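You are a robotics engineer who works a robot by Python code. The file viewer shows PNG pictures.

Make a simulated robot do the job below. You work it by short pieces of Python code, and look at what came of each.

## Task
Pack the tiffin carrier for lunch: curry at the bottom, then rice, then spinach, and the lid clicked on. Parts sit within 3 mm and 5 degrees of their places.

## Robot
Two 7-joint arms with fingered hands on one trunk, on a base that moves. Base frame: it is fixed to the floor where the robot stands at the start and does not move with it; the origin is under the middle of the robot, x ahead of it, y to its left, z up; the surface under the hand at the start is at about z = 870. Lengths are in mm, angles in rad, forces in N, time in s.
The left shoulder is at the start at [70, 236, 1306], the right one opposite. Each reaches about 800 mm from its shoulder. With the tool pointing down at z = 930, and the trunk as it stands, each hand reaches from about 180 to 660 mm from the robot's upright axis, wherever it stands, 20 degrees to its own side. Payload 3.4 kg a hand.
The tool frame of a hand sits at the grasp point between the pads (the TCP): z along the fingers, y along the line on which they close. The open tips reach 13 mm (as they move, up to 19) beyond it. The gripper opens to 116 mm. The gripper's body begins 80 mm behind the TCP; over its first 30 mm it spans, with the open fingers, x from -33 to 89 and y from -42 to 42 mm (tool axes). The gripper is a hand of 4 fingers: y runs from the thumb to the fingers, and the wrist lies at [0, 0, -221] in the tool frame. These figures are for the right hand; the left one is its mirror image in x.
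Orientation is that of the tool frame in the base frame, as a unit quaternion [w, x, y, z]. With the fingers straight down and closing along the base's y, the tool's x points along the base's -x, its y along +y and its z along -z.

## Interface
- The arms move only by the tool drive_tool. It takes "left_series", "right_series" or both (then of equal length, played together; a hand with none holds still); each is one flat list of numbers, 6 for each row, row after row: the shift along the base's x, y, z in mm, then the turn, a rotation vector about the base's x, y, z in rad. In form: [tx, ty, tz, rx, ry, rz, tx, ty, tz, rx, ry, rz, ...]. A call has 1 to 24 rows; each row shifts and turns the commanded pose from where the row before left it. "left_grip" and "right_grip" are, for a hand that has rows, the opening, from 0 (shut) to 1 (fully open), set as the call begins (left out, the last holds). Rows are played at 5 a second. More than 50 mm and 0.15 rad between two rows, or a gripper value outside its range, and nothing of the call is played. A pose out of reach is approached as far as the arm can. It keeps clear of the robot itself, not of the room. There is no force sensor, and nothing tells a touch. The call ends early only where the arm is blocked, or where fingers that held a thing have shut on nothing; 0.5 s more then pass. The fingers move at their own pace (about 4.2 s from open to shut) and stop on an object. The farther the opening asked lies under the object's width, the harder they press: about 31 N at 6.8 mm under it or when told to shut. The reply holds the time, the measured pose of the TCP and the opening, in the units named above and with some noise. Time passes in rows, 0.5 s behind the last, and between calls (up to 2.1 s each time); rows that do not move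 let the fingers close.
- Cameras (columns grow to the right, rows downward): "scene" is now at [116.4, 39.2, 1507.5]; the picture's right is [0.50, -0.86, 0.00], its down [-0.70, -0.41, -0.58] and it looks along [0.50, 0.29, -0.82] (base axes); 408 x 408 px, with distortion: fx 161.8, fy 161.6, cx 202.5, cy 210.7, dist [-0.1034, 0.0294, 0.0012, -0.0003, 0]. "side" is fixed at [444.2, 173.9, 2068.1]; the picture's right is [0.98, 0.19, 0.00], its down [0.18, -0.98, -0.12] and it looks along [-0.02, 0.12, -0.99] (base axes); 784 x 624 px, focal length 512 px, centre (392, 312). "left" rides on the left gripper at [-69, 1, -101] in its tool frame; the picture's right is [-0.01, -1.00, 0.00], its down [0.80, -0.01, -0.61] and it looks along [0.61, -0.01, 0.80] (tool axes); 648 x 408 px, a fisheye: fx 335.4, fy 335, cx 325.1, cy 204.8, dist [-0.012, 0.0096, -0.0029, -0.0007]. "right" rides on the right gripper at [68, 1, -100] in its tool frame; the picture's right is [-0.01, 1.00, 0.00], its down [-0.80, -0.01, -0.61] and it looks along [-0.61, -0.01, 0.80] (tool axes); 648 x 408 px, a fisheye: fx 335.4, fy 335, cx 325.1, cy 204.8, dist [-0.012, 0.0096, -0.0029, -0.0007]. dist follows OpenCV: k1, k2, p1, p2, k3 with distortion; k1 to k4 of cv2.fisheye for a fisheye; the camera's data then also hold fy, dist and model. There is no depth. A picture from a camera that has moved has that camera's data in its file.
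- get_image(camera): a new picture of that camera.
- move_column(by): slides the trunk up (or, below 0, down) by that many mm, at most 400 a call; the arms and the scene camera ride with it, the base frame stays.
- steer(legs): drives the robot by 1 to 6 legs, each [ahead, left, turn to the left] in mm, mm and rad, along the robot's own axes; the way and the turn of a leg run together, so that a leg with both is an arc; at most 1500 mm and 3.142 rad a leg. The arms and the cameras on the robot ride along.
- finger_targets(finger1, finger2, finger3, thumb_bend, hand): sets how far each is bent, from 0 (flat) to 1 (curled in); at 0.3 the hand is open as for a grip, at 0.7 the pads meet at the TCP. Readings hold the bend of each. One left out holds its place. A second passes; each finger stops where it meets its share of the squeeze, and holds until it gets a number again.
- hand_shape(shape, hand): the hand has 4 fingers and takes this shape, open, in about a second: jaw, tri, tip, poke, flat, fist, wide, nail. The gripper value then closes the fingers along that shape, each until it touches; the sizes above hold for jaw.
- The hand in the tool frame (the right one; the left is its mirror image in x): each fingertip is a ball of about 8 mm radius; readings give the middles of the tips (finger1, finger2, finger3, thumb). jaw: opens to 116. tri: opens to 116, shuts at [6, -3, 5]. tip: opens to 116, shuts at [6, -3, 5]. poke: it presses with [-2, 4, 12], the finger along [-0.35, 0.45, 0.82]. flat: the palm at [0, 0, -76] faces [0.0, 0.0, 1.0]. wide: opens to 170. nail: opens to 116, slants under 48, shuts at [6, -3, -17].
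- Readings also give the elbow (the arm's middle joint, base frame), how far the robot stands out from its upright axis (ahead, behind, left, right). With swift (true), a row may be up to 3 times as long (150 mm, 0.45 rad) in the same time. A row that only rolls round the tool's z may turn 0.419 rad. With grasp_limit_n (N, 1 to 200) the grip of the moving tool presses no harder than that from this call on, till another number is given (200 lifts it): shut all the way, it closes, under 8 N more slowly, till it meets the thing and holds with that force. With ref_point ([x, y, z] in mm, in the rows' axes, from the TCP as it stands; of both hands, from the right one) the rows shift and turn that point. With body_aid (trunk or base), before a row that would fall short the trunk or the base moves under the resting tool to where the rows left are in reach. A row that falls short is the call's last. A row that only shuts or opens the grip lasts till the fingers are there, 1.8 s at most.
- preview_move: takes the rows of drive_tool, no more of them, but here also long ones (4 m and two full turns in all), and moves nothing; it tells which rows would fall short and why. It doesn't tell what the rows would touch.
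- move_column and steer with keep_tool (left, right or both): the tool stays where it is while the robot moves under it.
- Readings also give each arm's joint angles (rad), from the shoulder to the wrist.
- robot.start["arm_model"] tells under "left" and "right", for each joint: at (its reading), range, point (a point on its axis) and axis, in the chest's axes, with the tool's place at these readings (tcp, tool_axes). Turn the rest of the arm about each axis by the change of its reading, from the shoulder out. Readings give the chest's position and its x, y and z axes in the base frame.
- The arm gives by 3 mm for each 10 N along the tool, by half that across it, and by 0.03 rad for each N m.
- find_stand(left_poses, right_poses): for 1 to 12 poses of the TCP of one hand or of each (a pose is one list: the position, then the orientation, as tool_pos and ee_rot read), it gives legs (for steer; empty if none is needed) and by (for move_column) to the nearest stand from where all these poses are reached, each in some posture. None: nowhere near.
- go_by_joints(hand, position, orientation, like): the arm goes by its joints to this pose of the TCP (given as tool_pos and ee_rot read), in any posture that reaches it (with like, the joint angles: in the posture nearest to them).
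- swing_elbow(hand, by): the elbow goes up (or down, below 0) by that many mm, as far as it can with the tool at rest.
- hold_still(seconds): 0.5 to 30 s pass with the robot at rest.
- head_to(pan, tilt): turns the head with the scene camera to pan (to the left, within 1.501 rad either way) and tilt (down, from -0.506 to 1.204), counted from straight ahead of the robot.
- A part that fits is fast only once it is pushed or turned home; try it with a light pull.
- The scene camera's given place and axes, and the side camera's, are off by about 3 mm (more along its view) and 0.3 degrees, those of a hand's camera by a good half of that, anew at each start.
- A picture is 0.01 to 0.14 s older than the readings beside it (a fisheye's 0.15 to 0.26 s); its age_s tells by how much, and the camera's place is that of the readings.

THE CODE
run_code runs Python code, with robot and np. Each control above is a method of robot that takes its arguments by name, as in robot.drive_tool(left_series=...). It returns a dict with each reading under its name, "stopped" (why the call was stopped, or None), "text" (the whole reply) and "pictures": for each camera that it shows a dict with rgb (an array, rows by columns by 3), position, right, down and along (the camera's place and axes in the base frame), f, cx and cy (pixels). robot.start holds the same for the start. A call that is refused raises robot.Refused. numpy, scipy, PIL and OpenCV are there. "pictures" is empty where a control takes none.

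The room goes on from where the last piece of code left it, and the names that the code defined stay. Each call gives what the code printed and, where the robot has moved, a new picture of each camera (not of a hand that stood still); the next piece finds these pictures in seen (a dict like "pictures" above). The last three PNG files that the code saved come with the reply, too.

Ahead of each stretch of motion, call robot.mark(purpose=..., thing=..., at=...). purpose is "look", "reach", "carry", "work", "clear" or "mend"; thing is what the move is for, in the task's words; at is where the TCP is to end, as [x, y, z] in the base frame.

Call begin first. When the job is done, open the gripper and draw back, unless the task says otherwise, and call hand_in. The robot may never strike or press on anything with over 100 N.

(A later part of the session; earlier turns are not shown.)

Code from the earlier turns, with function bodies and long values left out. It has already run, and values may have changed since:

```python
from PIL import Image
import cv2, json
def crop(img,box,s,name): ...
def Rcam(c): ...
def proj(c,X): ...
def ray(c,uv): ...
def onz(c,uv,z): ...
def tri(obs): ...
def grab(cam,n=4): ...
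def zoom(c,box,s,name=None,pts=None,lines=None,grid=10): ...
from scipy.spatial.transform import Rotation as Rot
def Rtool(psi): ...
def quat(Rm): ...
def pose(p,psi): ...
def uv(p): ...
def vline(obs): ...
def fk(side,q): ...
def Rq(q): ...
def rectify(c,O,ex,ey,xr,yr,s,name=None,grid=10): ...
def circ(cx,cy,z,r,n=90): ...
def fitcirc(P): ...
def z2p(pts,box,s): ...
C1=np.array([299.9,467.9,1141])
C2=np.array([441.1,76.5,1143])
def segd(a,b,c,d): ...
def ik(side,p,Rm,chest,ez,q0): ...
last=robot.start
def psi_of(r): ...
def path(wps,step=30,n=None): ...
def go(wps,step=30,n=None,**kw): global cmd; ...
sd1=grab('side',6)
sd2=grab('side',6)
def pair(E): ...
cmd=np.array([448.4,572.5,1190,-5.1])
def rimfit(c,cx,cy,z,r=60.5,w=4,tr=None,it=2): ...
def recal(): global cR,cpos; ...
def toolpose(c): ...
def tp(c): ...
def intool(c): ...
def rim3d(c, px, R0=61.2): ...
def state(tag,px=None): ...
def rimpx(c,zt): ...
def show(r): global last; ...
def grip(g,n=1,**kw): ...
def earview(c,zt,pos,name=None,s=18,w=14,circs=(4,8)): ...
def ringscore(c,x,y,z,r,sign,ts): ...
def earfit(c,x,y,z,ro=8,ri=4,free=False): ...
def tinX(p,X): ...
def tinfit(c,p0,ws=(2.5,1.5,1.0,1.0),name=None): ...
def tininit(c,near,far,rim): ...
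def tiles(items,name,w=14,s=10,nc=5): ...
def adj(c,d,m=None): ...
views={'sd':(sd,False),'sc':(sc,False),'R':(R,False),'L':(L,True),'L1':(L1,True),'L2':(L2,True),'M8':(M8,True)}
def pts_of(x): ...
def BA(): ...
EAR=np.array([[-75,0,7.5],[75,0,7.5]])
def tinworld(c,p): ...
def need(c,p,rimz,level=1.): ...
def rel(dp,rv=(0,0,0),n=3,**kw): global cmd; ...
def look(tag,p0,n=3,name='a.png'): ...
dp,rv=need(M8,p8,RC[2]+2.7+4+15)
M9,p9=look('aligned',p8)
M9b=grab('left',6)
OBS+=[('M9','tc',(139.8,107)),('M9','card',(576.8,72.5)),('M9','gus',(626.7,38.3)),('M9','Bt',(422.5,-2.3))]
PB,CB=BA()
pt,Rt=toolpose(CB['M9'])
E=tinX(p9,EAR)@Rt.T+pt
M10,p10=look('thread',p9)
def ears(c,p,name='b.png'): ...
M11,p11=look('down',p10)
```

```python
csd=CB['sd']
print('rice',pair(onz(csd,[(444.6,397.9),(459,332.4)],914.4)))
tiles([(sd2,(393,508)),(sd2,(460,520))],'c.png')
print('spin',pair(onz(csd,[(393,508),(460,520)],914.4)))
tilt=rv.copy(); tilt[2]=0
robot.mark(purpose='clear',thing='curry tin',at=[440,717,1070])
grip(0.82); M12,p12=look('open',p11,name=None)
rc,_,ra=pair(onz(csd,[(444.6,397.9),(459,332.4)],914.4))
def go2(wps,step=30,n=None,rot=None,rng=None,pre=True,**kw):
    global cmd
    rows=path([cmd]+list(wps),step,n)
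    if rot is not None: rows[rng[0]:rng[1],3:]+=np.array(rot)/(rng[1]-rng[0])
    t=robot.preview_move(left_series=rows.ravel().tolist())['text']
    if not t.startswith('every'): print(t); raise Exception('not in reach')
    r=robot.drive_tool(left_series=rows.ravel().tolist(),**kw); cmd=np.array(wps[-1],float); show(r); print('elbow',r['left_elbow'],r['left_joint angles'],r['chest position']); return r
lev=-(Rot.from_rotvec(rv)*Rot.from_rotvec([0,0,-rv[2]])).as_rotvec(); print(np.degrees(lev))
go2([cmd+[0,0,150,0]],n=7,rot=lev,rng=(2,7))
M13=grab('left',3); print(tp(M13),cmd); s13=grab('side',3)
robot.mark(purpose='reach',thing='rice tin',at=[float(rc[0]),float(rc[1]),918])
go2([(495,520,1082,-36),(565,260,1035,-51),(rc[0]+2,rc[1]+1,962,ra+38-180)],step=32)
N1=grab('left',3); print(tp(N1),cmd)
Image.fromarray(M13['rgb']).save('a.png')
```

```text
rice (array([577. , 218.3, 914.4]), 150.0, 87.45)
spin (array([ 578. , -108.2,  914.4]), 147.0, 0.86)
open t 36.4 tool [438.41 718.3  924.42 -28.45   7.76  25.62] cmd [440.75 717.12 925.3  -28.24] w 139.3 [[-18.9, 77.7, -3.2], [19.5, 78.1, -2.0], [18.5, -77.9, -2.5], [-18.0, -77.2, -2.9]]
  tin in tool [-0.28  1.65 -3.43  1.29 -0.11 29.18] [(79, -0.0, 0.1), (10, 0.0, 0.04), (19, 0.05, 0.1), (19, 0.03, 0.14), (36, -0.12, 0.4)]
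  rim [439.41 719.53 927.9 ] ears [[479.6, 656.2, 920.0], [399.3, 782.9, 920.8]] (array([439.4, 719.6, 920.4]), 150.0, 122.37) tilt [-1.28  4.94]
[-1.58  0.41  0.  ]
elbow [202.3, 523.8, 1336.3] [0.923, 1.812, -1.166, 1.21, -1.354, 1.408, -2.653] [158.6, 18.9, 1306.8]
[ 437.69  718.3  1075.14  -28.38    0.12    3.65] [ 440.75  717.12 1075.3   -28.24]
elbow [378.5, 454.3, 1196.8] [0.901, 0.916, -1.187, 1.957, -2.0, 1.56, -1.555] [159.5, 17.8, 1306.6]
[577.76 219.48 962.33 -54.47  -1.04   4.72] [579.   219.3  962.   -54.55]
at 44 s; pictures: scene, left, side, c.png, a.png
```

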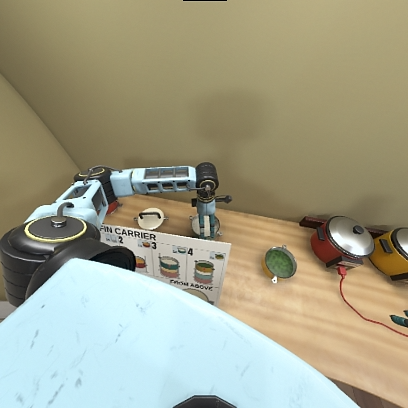

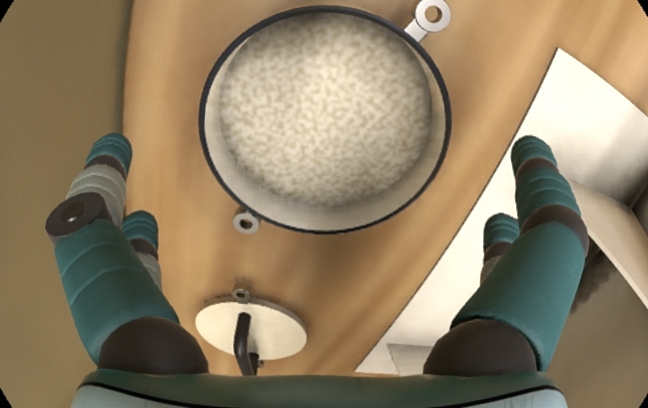

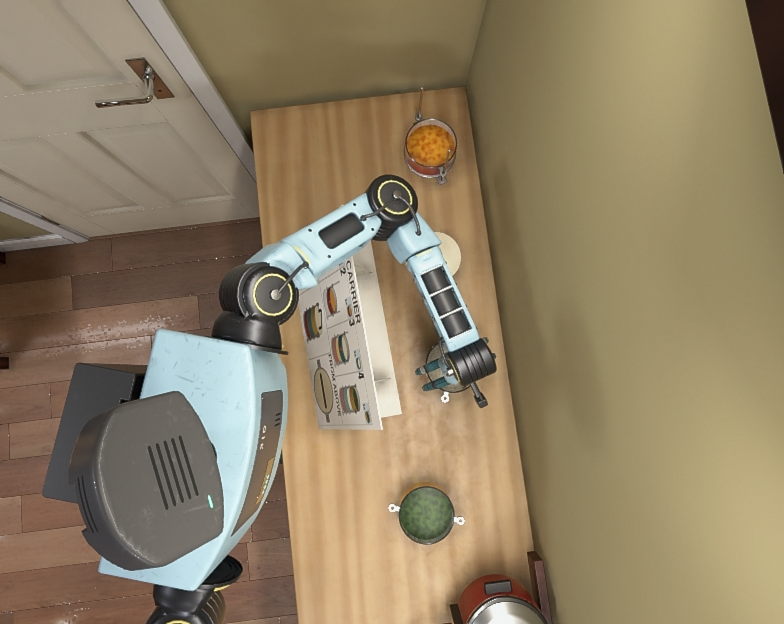

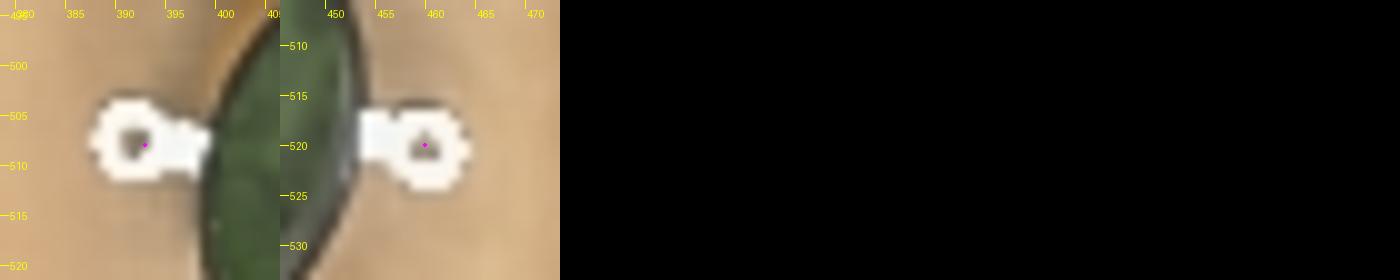

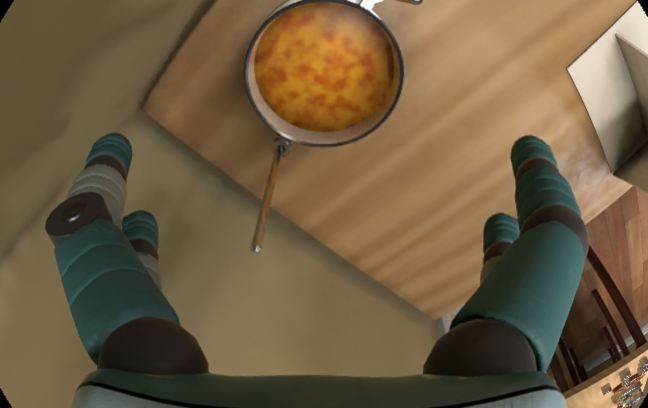

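```python
def clear(r):
    pts,_=fk('left',r['left_joint angles']); pts=pts+r['chest position']; return 'card: upper %.0f fore %.0f'%(segd(pts[1],pts[3],C1,C2),segd(pts[3],pts[5],C1,C2))
print(clear(last))
s=grab('side',3); a=s['rgb'][330:435,295:405].astype(np.float32).mean(2); b=sd2['rgb'][330:435,295:405].astype(np.float32).mean(2); print('card shift',cv2.phaseCorrelate(a,b))
r=robot.swing_elbow(hand='left',by=110); show(r); print(r['left_elbow'],r['left_joint angles'],clear(r))
pi=tininit(N1,(432.5,15),(246,222),[(198,118),(325,5),(451,118),(325,234)])
N2,q2=look('over rice',pi)
```

```text
card: upper 84 fore 92
card shift ((0.010858290882893584, 0.004520767257893965), 0.9904839865219446)
[418.4, 452.7, 1308.7] [1.641, 0.892, -2.049, 1.957, -1.7, 1.162, -1.438] card: upper 168 fore 172
over rice t 45.1 tool [578.11 220.24 962.19 -54.48  -0.64   4.29] cmd [579.   219.3  962.   -54.55] w 139.2 [[-18.9, 77.7, -3.2], [19.5, 78.1, -2.0], [18.5, -77.9, -2.5], [-18.0, -77.2, -2.9]]
  tin in tool [-0.66 -0.44 38.78 -0.29  0.04 37.99] [(80, 0.05, 0.1), (21, -0.05, 0.05), (36, 0.0, 0.1), (19, -0.14, 0.14), (36, -0.2, 0.2)]
  rim [578.11 219.62 923.41] ears [[574.9, 144.8, 915.3], [581.4, 294.6, 916.5]] (array([578.1, 219.7, 915.9]), 150.0, 87.53) tilt [3.11 7.79]
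at 45 s; pictures: scene, side, a.png
```

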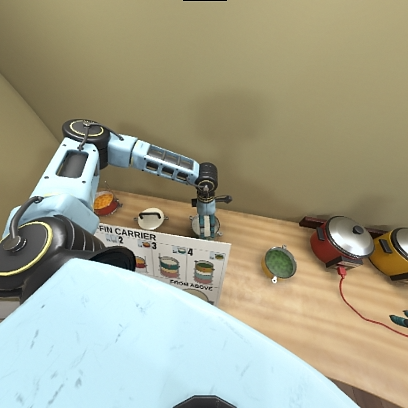

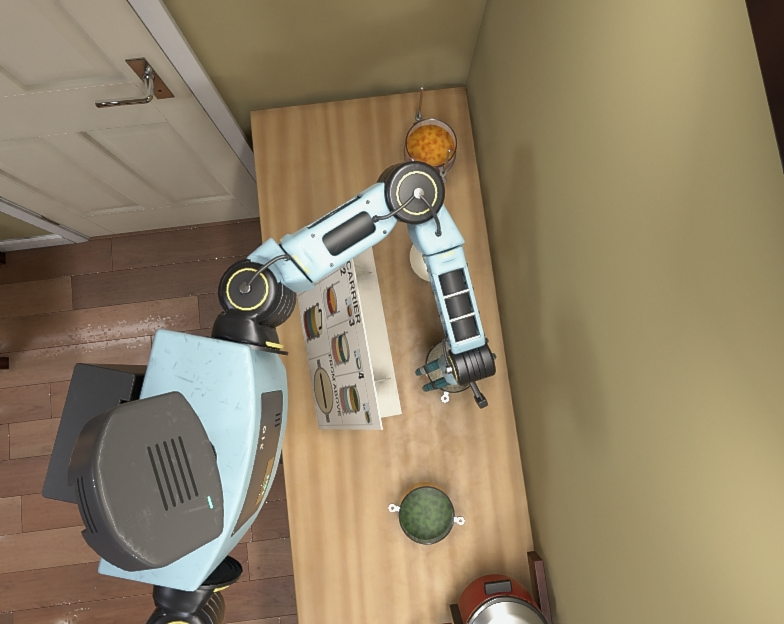

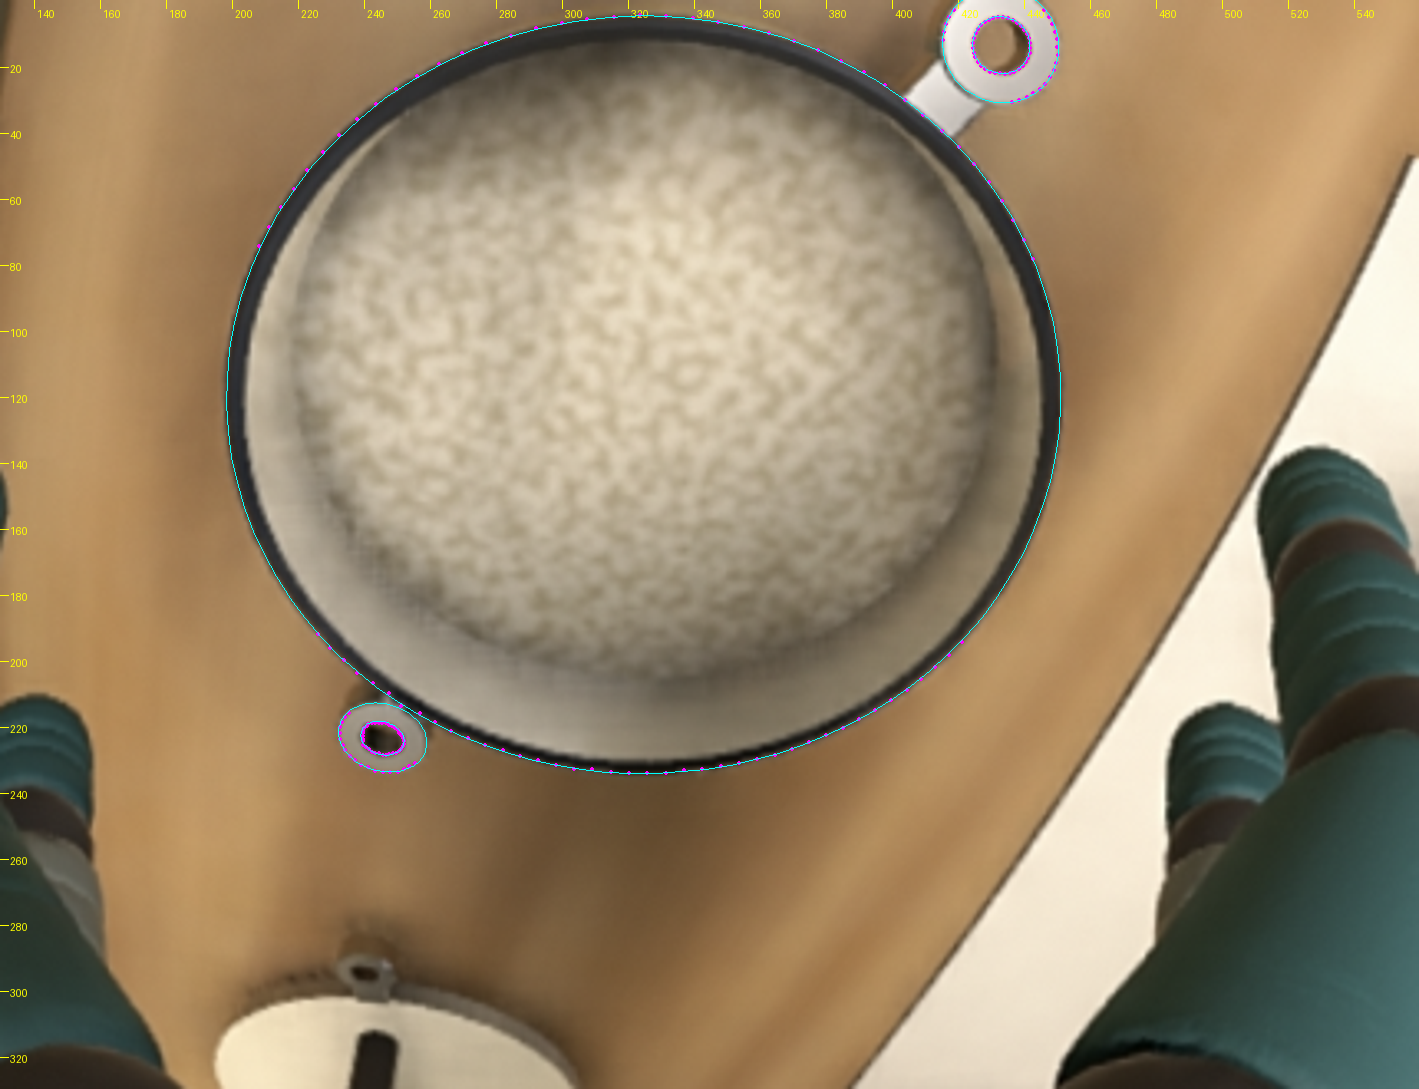

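```python
rel((-0.9,-0.8,-44.8),n=4); print(last['left_tool_pos'],clear(last))
grip(0.0,n=8); N3,q3=look('closed',np.r_[-.5,1,-4.5,0,0,38],name=None)
robot.mark(purpose='carry',thing='rice tin',at=[439,717,976])
rel((0,0,12),n=4); N4,q4=look('lifted',q3)
```

```text
[575.6, 217.7, 918.4] card: upper 157 fore 158
closed t 49.9 tool [575.44 218.68 919.63 -54.26  -3.28   3.12] cmd [578.1  218.5  917.2  -54.55] w 111.9 [[-18.7, 62.7, 5.0], [19.7, 62.9, 5.2], [18.5, -62.1, 5.2], [-20.0, -62.3, 4.8]]
  tin in tool [-0.36  1.24 -3.71 -0.3   0.37 38.47] [(80, -0.0, 0.1), (33, -0.1, 0.1), (36, 0.1, 0.1), (19, 0.0, 0.11), (36, -0.12, 0.16)]
  rim [576.67 219.09 923.34] ears [[573.1, 144.3, 915.0], [580.2, 294.1, 916.7]] (array([576.6, 219.2, 915.8]), 150.0, 87.27) tilt [-2.75 11.41]
lifted t 51.3 tool [575.94 218.15 929.45 -54.48   1.62   3.4 ] cmd [578.1  218.5  929.2  -54.55] w 111.2 [[-18.7, 62.7, 5.0], [19.7, 62.9, 5.2], [18.5, -62.1, 5.2], [-20.0, -62.3, 4.8]]
  tin in tool [-0.26  1.19 -3.44 -0.47  1.04 38.78] [(80, 0.0, 0.1), (33, -0.09, 0.1), (36, 0.1, 0.1), (19, 0.07, 0.11), (36, -0.11, 0.11)]
  rim [577.06 218.62 932.89] ears [[572.8, 143.9, 923.7], [581.3, 293.7, 927.1]] (array([577. , 218.8, 925.4]), 150.0, 86.74) tilt [-2.34 22.93]
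at 51 s; pictures: scene, left, side, a.png
```

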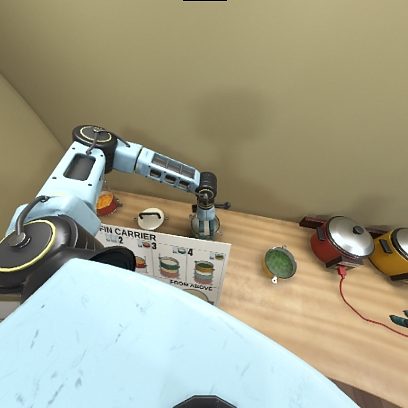

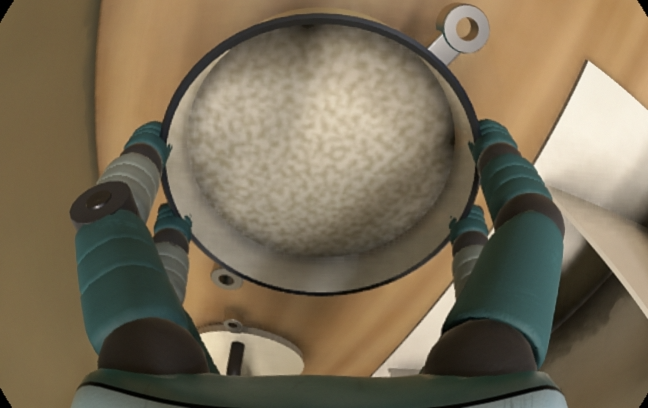

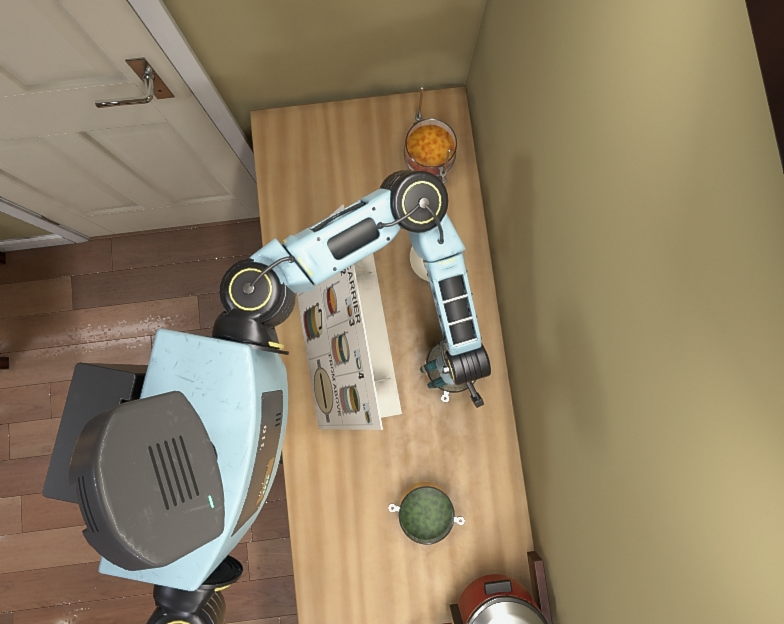

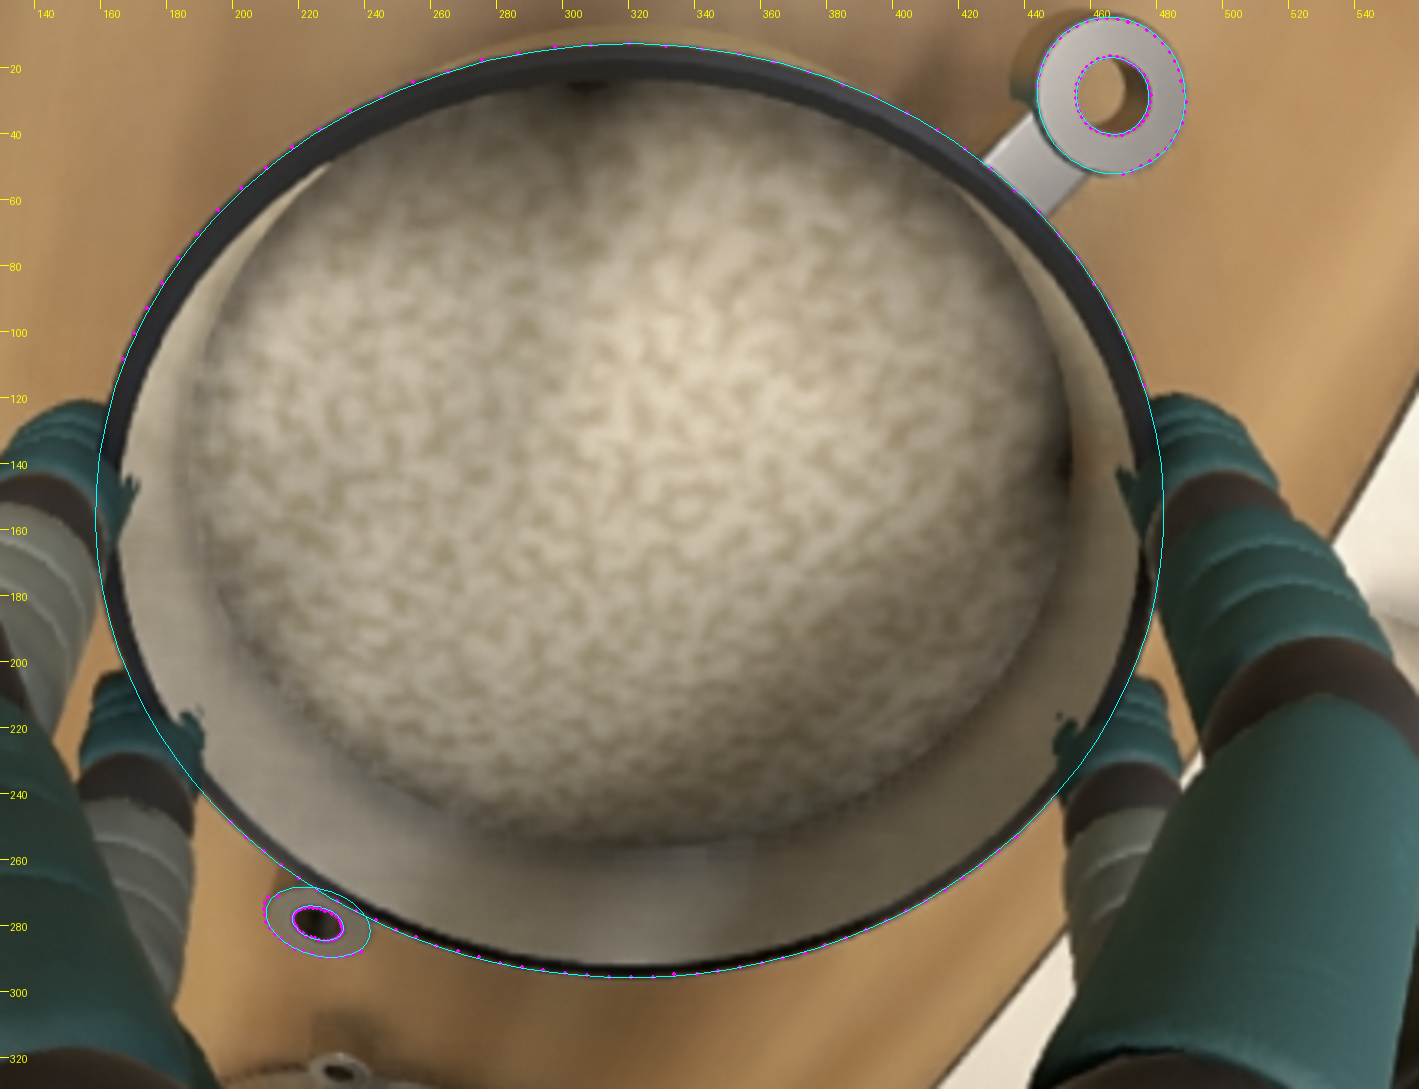

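```python
s=grab('side',8)
im=Image.new('RGB',(1280,960))
for i,c in enumerate([sd1,s]): im.paste(zoom(c,(390,75,470,195),8,pts=[(421.9,87.8),(448.8,150),(417.8,125.3),(441.5,179.3)]),(i*640,0))
im.save('b.png')
tiles([(M13,(256,248)),(M13,(416,-1))],'c.png')
print('A tip',onz(M13,(256,248),1041.5),'B',onz(M13,(416,-1),1041.5))
go2([(570,243,965,-53),(548,320,992,-47)],step=17); print(clear(last))
N5,q5=look('carry',q4)
```

```text
A tip [[ 397.63  783.78 1041.5 ]] B [[ 478.9   656.45 1041.5 ]]
elbow [324.4, 509.0, 1311.2] [1.731, 1.299, -2.065, 2.103, -1.71, 1.257, -1.578] [159.8, 17.4, 1308.5]
card: upper 170 fore 162
carry t 54.0 tool [545.24 320.65 992.1  -47.35  -1.69   1.9 ] cmd [548. 320. 992. -47.] w 111.3 [[-18.7, 62.7, 5.0], [19.7, 62.9, 5.2], [18.5, -62.1, 5.2], [-19.4, -61.8, 5.2]]
  tin in tool [-0.18  1.14 -3.38 -0.65  1.68 39.02] [(79, 0.0, 0.1), (33, -0.08, 0.08), (36, 0.07, 0.07), (19, 0.06, 0.15), (36, -0.1, 0.11)]
  rim [546.21 321.28 995.48] ears [[550.9, 246.7, 985.6], [541.4, 396.3, 990.4]] (array([546.1, 321.5, 988. ]), 150.0, 93.64) tilt [-13.29  31.14]
at 54 s; pictures: scene, left, side, b.png, c.png, a.png
```

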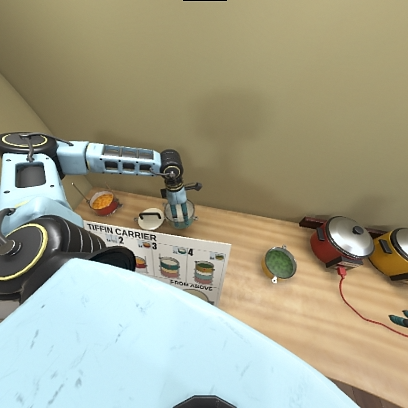

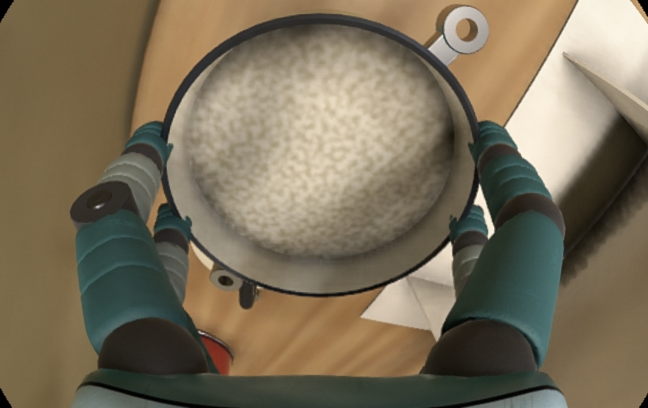

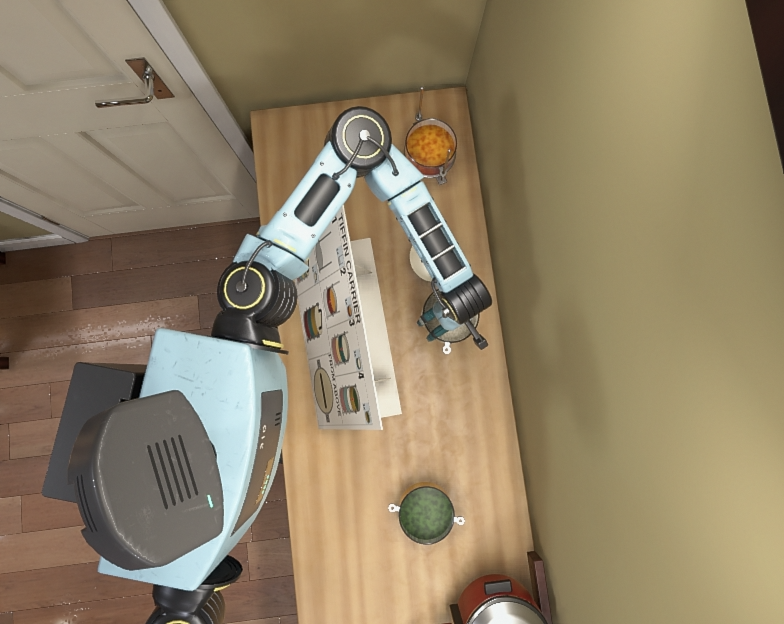

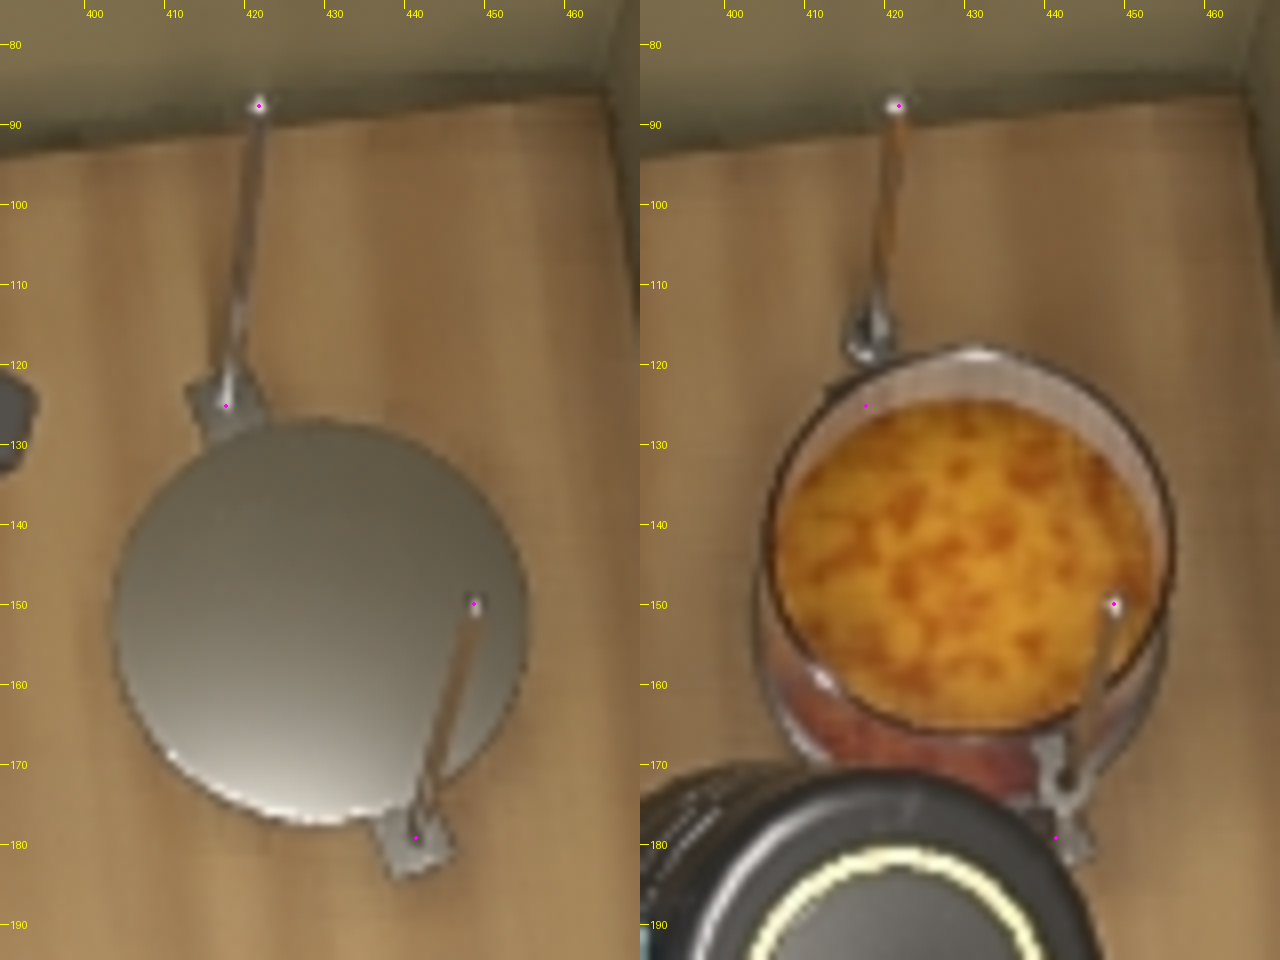

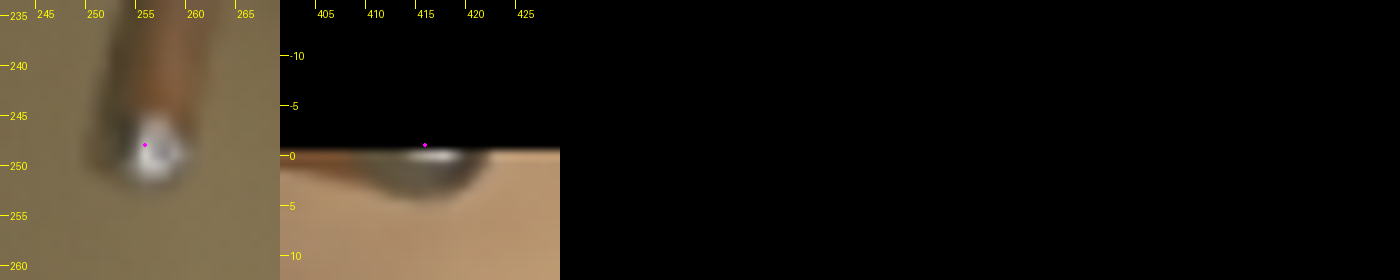

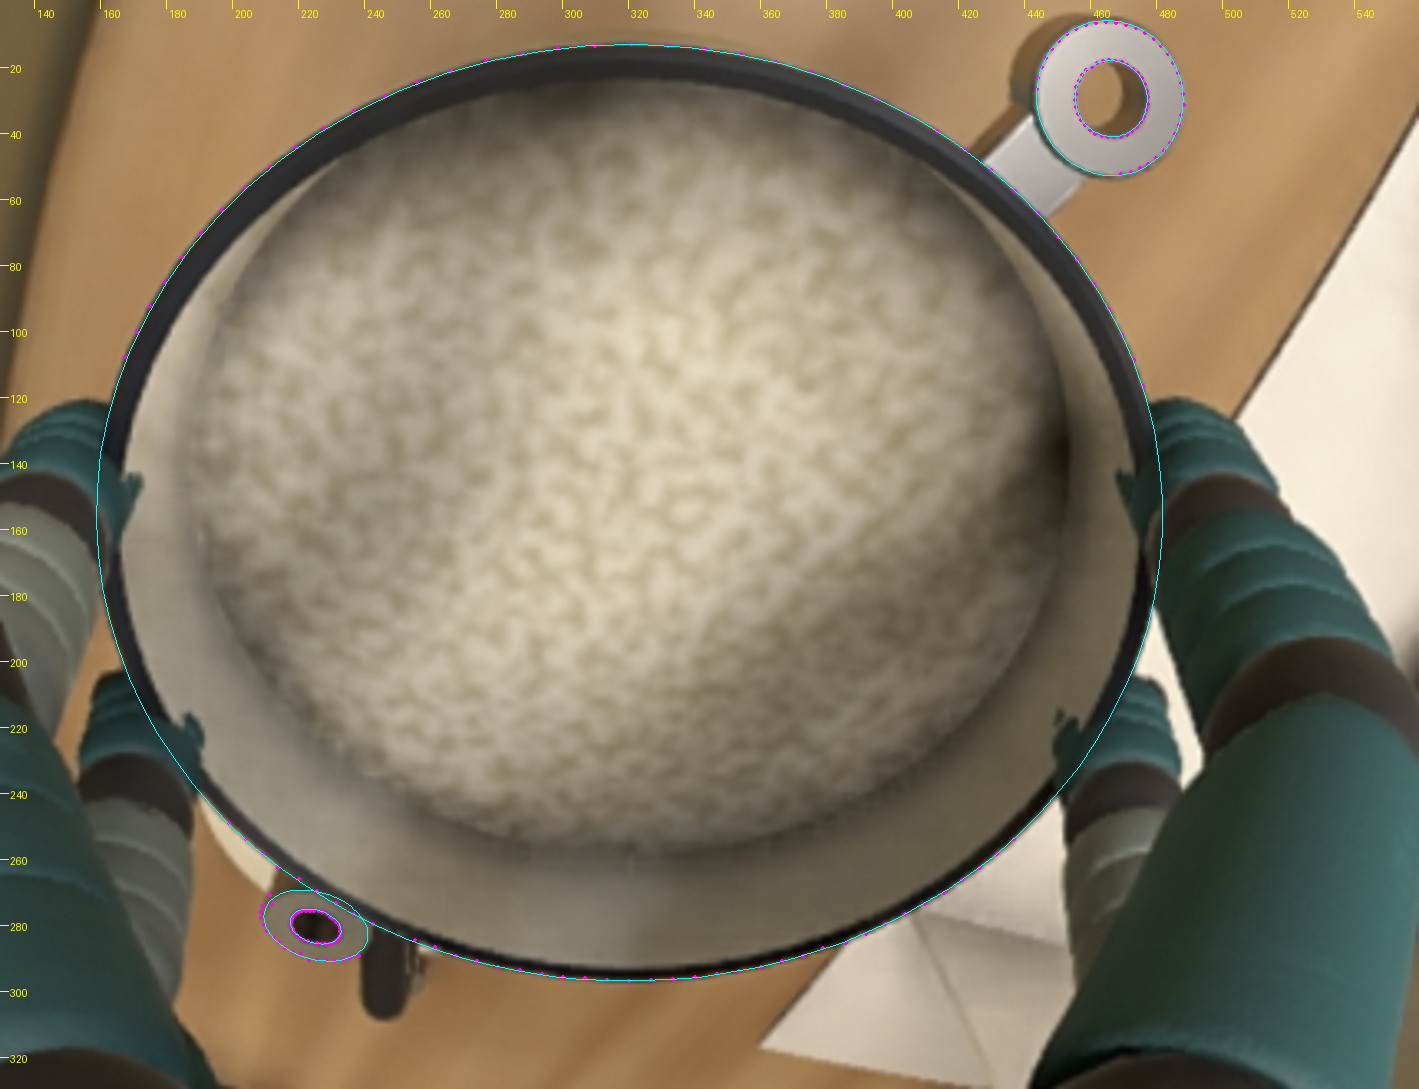

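```python
RANG=122.6; RC=np.array([439.3,718.6,1041.5])
dp,rv=need(N5,q5,1068); print(dp,np.degrees(rv))
end=cmd+np.r_[dp,np.degrees(rv[2])]
tl=(Rot.from_rotvec(rv)*Rot.from_rotvec([0,0,-rv[2]])).as_rotvec(); print(end,np.degrees(tl))
go2([(520,420,1070,-38),(487,545,1104,-28),(446,695,1103,end[3]-.5),end+[1,-3,25,0],end],n=24,rot=tl,rng=(15,22)); tiltsum=tl.copy(); print(clear(last))
N6,q6=look('above',q5); ears(N6,q6); s=grab('side',8); zoom(s,(400,65,480,175),10,'c.png',pts=[(448.8,149.8)])
```

```text
[-106.39  396.86   72.53] [-1.55 -1.2  28.95]
[ 441.61  716.86 1064.53  -18.05] [-1.19 -1.53  0.  ]
elbow [197.5, 526.3, 1281.5] [2.005, 1.806, -1.923, 1.197, -1.658, 1.59, -2.48] [159.5, 20.0, 1305.5]
card: upper 175 fore 180
above t 60.3 tool [ 435.51  718.   1068.8   -18.32  -30.46  -11.56] cmd [ 441.61  716.86 1064.53  -18.05] w 111.2 [[-18.7, 62.7, 5.0], [19.7, 62.9, 5.2], [18.5, -62.1, 5.2], [-19.4, -61.8, 5.2]]
  tin in tool [-0.01  1.18 -3.06 -1.03  2.31 39.2 ] [(80, 0.0, 0.1), (33, -0.0, 0.05), (36, 0.0, 0.05), (19, 0.03, 0.11), (36, -0.05, 0.1)]
  rim [ 435.99  719.16 1071.83] ears [[475.7, 656.1, 1060.7], [395.4, 782.5, 1068.0]] (array([ 435.5,  719.3, 1064.4]), 150.0, 122.42) tilt [-63.07  18.21]
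at 60 s; pictures: scene, left, side, a.png, b.png, c.png
```

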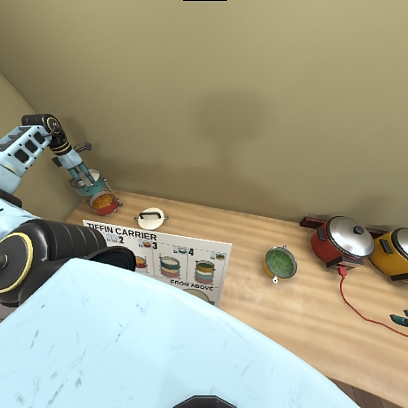

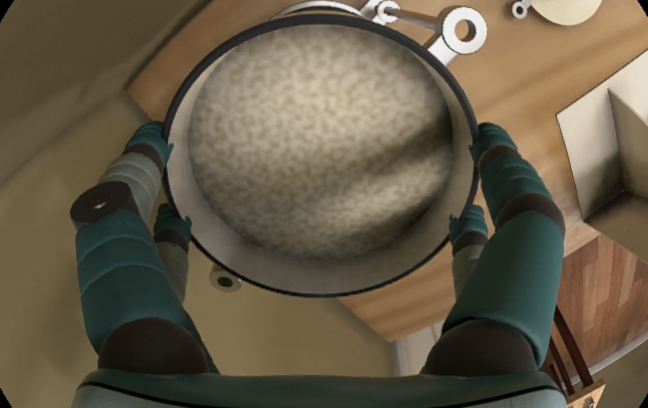

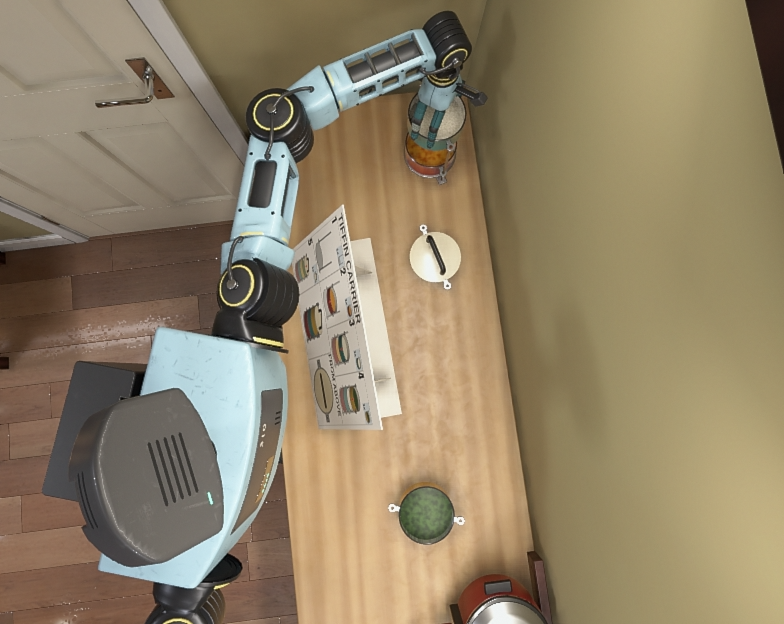

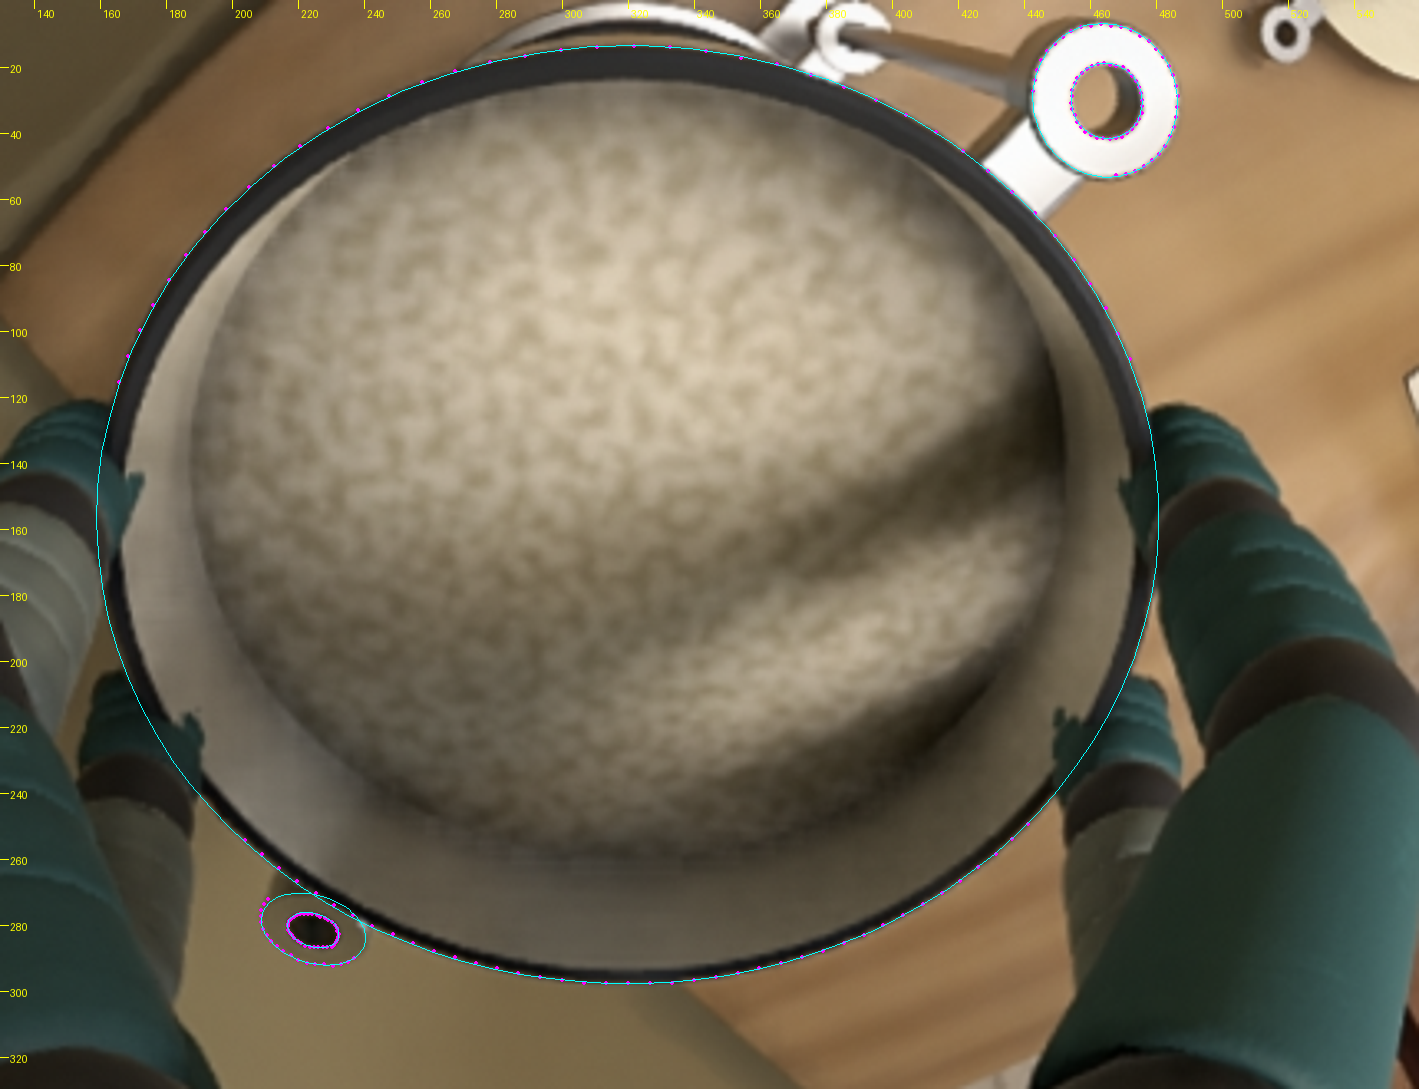

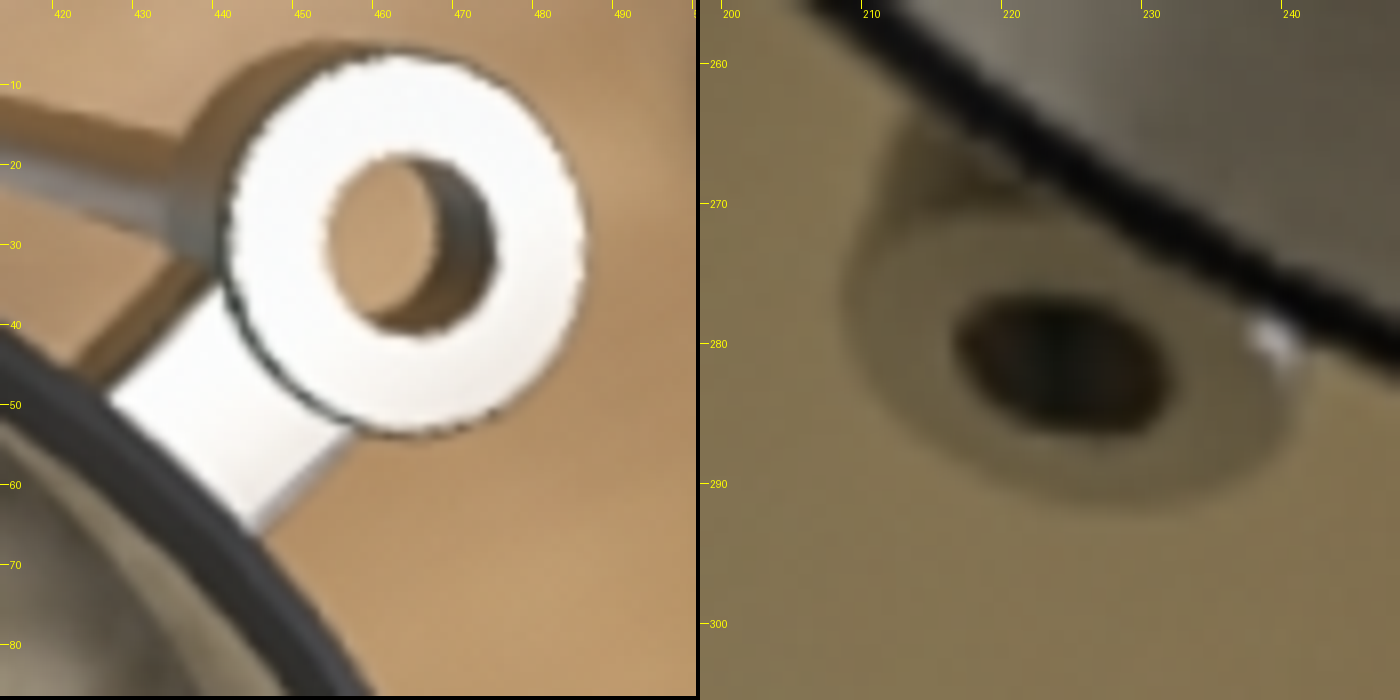

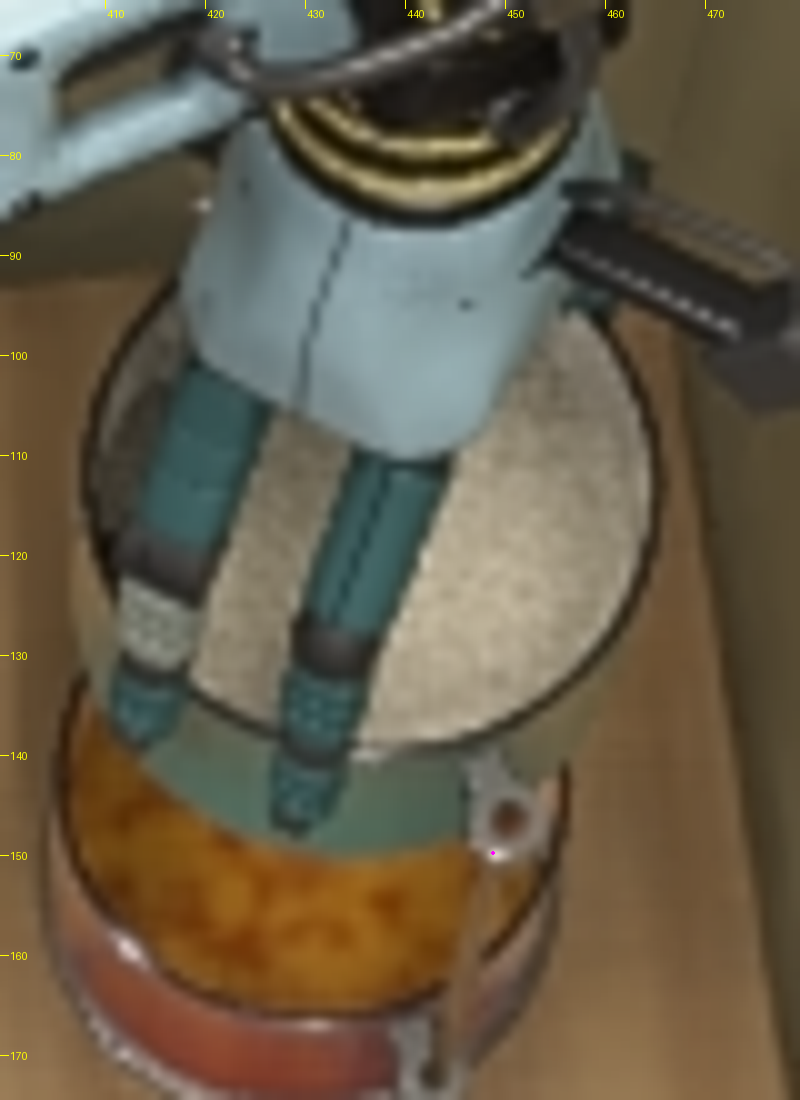

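```python
print(last['text']); print(Rq(last['left_ee_rot'])[:,2]*1000)
print(tp(seen['left']))
N7,q7=look('above',q6); ears(N7,q7); s=grab('side',8); zoom(s,(400,65,480,175),10,'c.png',pts=[(448.8,149.8)])
```

```text
clock: 60.3
left_tool_pos: [442.1, 716.4, 1064.8]
left_ee_rot: [0.013, 0.16, 0.987, -0.008]
left_width: 111.2
left_shape: wide
left_bend: [0.32, 0.32, 0.33, 0.32]
left_fingertips: [[-18.7, 62.7, 5.0], [19.7, 62.9, 5.2], [18.5, -62.1, 5.2], [-19.4, -61.8, 5.2]]
left_joint angles: [2.005, 1.806, -1.923, 1.197, -1.658, 1.59, -2.48]
left_elbow: [197.5, 526.3, 1281.5]
right_tool_pos: [440.9, -368.8, 1121.0]
right_ee_rot: [0.001, 0.384, 0.924, 0.001]
right_width: 116.1
right_shape: jaw
right_bend: [0.3, 0.3, 0.3, 0.3]
right_fingertips: [[19.2, 66.3, 4.9], [-19.2, 66.2, 5.8], [-18.5, -66.4, 4.8], [20.0, -65.9, 4.8]]
right_joint angles: [1.429, 1.934, -1.312, 2.402, 1.696, -1.614, -0.307]
right_elbow: [157.1, -484.3, 1325.0]
left joints allow a turn about the tool's z of: [0.524, -5.411]
trunk travel left (down, up): [-813.0, 127.0]
robot x, y, heading: [157.0, 19.5, 0.0]
stands out: [374.0, 263.0, 775.0, 565.0]
chest position: [159.5, 20.0, 1305.5]
chest axes: [[1.0, -0.0019, -0.0011], [0.0019, 1.0, -0.0013], [0.0011, 0.0013, 1.0]]
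head pan, tilt: [0.529, 0.951]
[  23.1   -19.95 -999.53]
[ 435.51  718.   1068.8   -18.32  -30.46  -11.56]
above t 60.3 tool [ 435.51  718.   1068.8   -18.32  -30.46  -11.56] cmd [ 441.61  716.86 1064.53  -18.05] w 111.2 [[-18.7, 62.7, 5.0], [19.7, 62.9, 5.2], [18.5, -62.1, 5.2], [-19.4, -61.8, 5.2]]
  tin in tool [-0.    1.19 -3.07 -1.03  2.3  39.2 ] [(80, 0.0, 0.1), (33, -0.0, 0.05), (36, 0.0, 0.05), (19, 0.04, 0.14), (36, -0.07, 0.1)]
  rim [ 435.98  719.16 1071.85] ears [[475.7, 656.1, 1060.7], [395.3, 782.5, 1068.0]] (array([ 435.5,  719.3, 1064.4]), 150.0, 122.42) tilt [-62.79  18.16]
at 60 s; pictures: a.png, b.png, c.png
```

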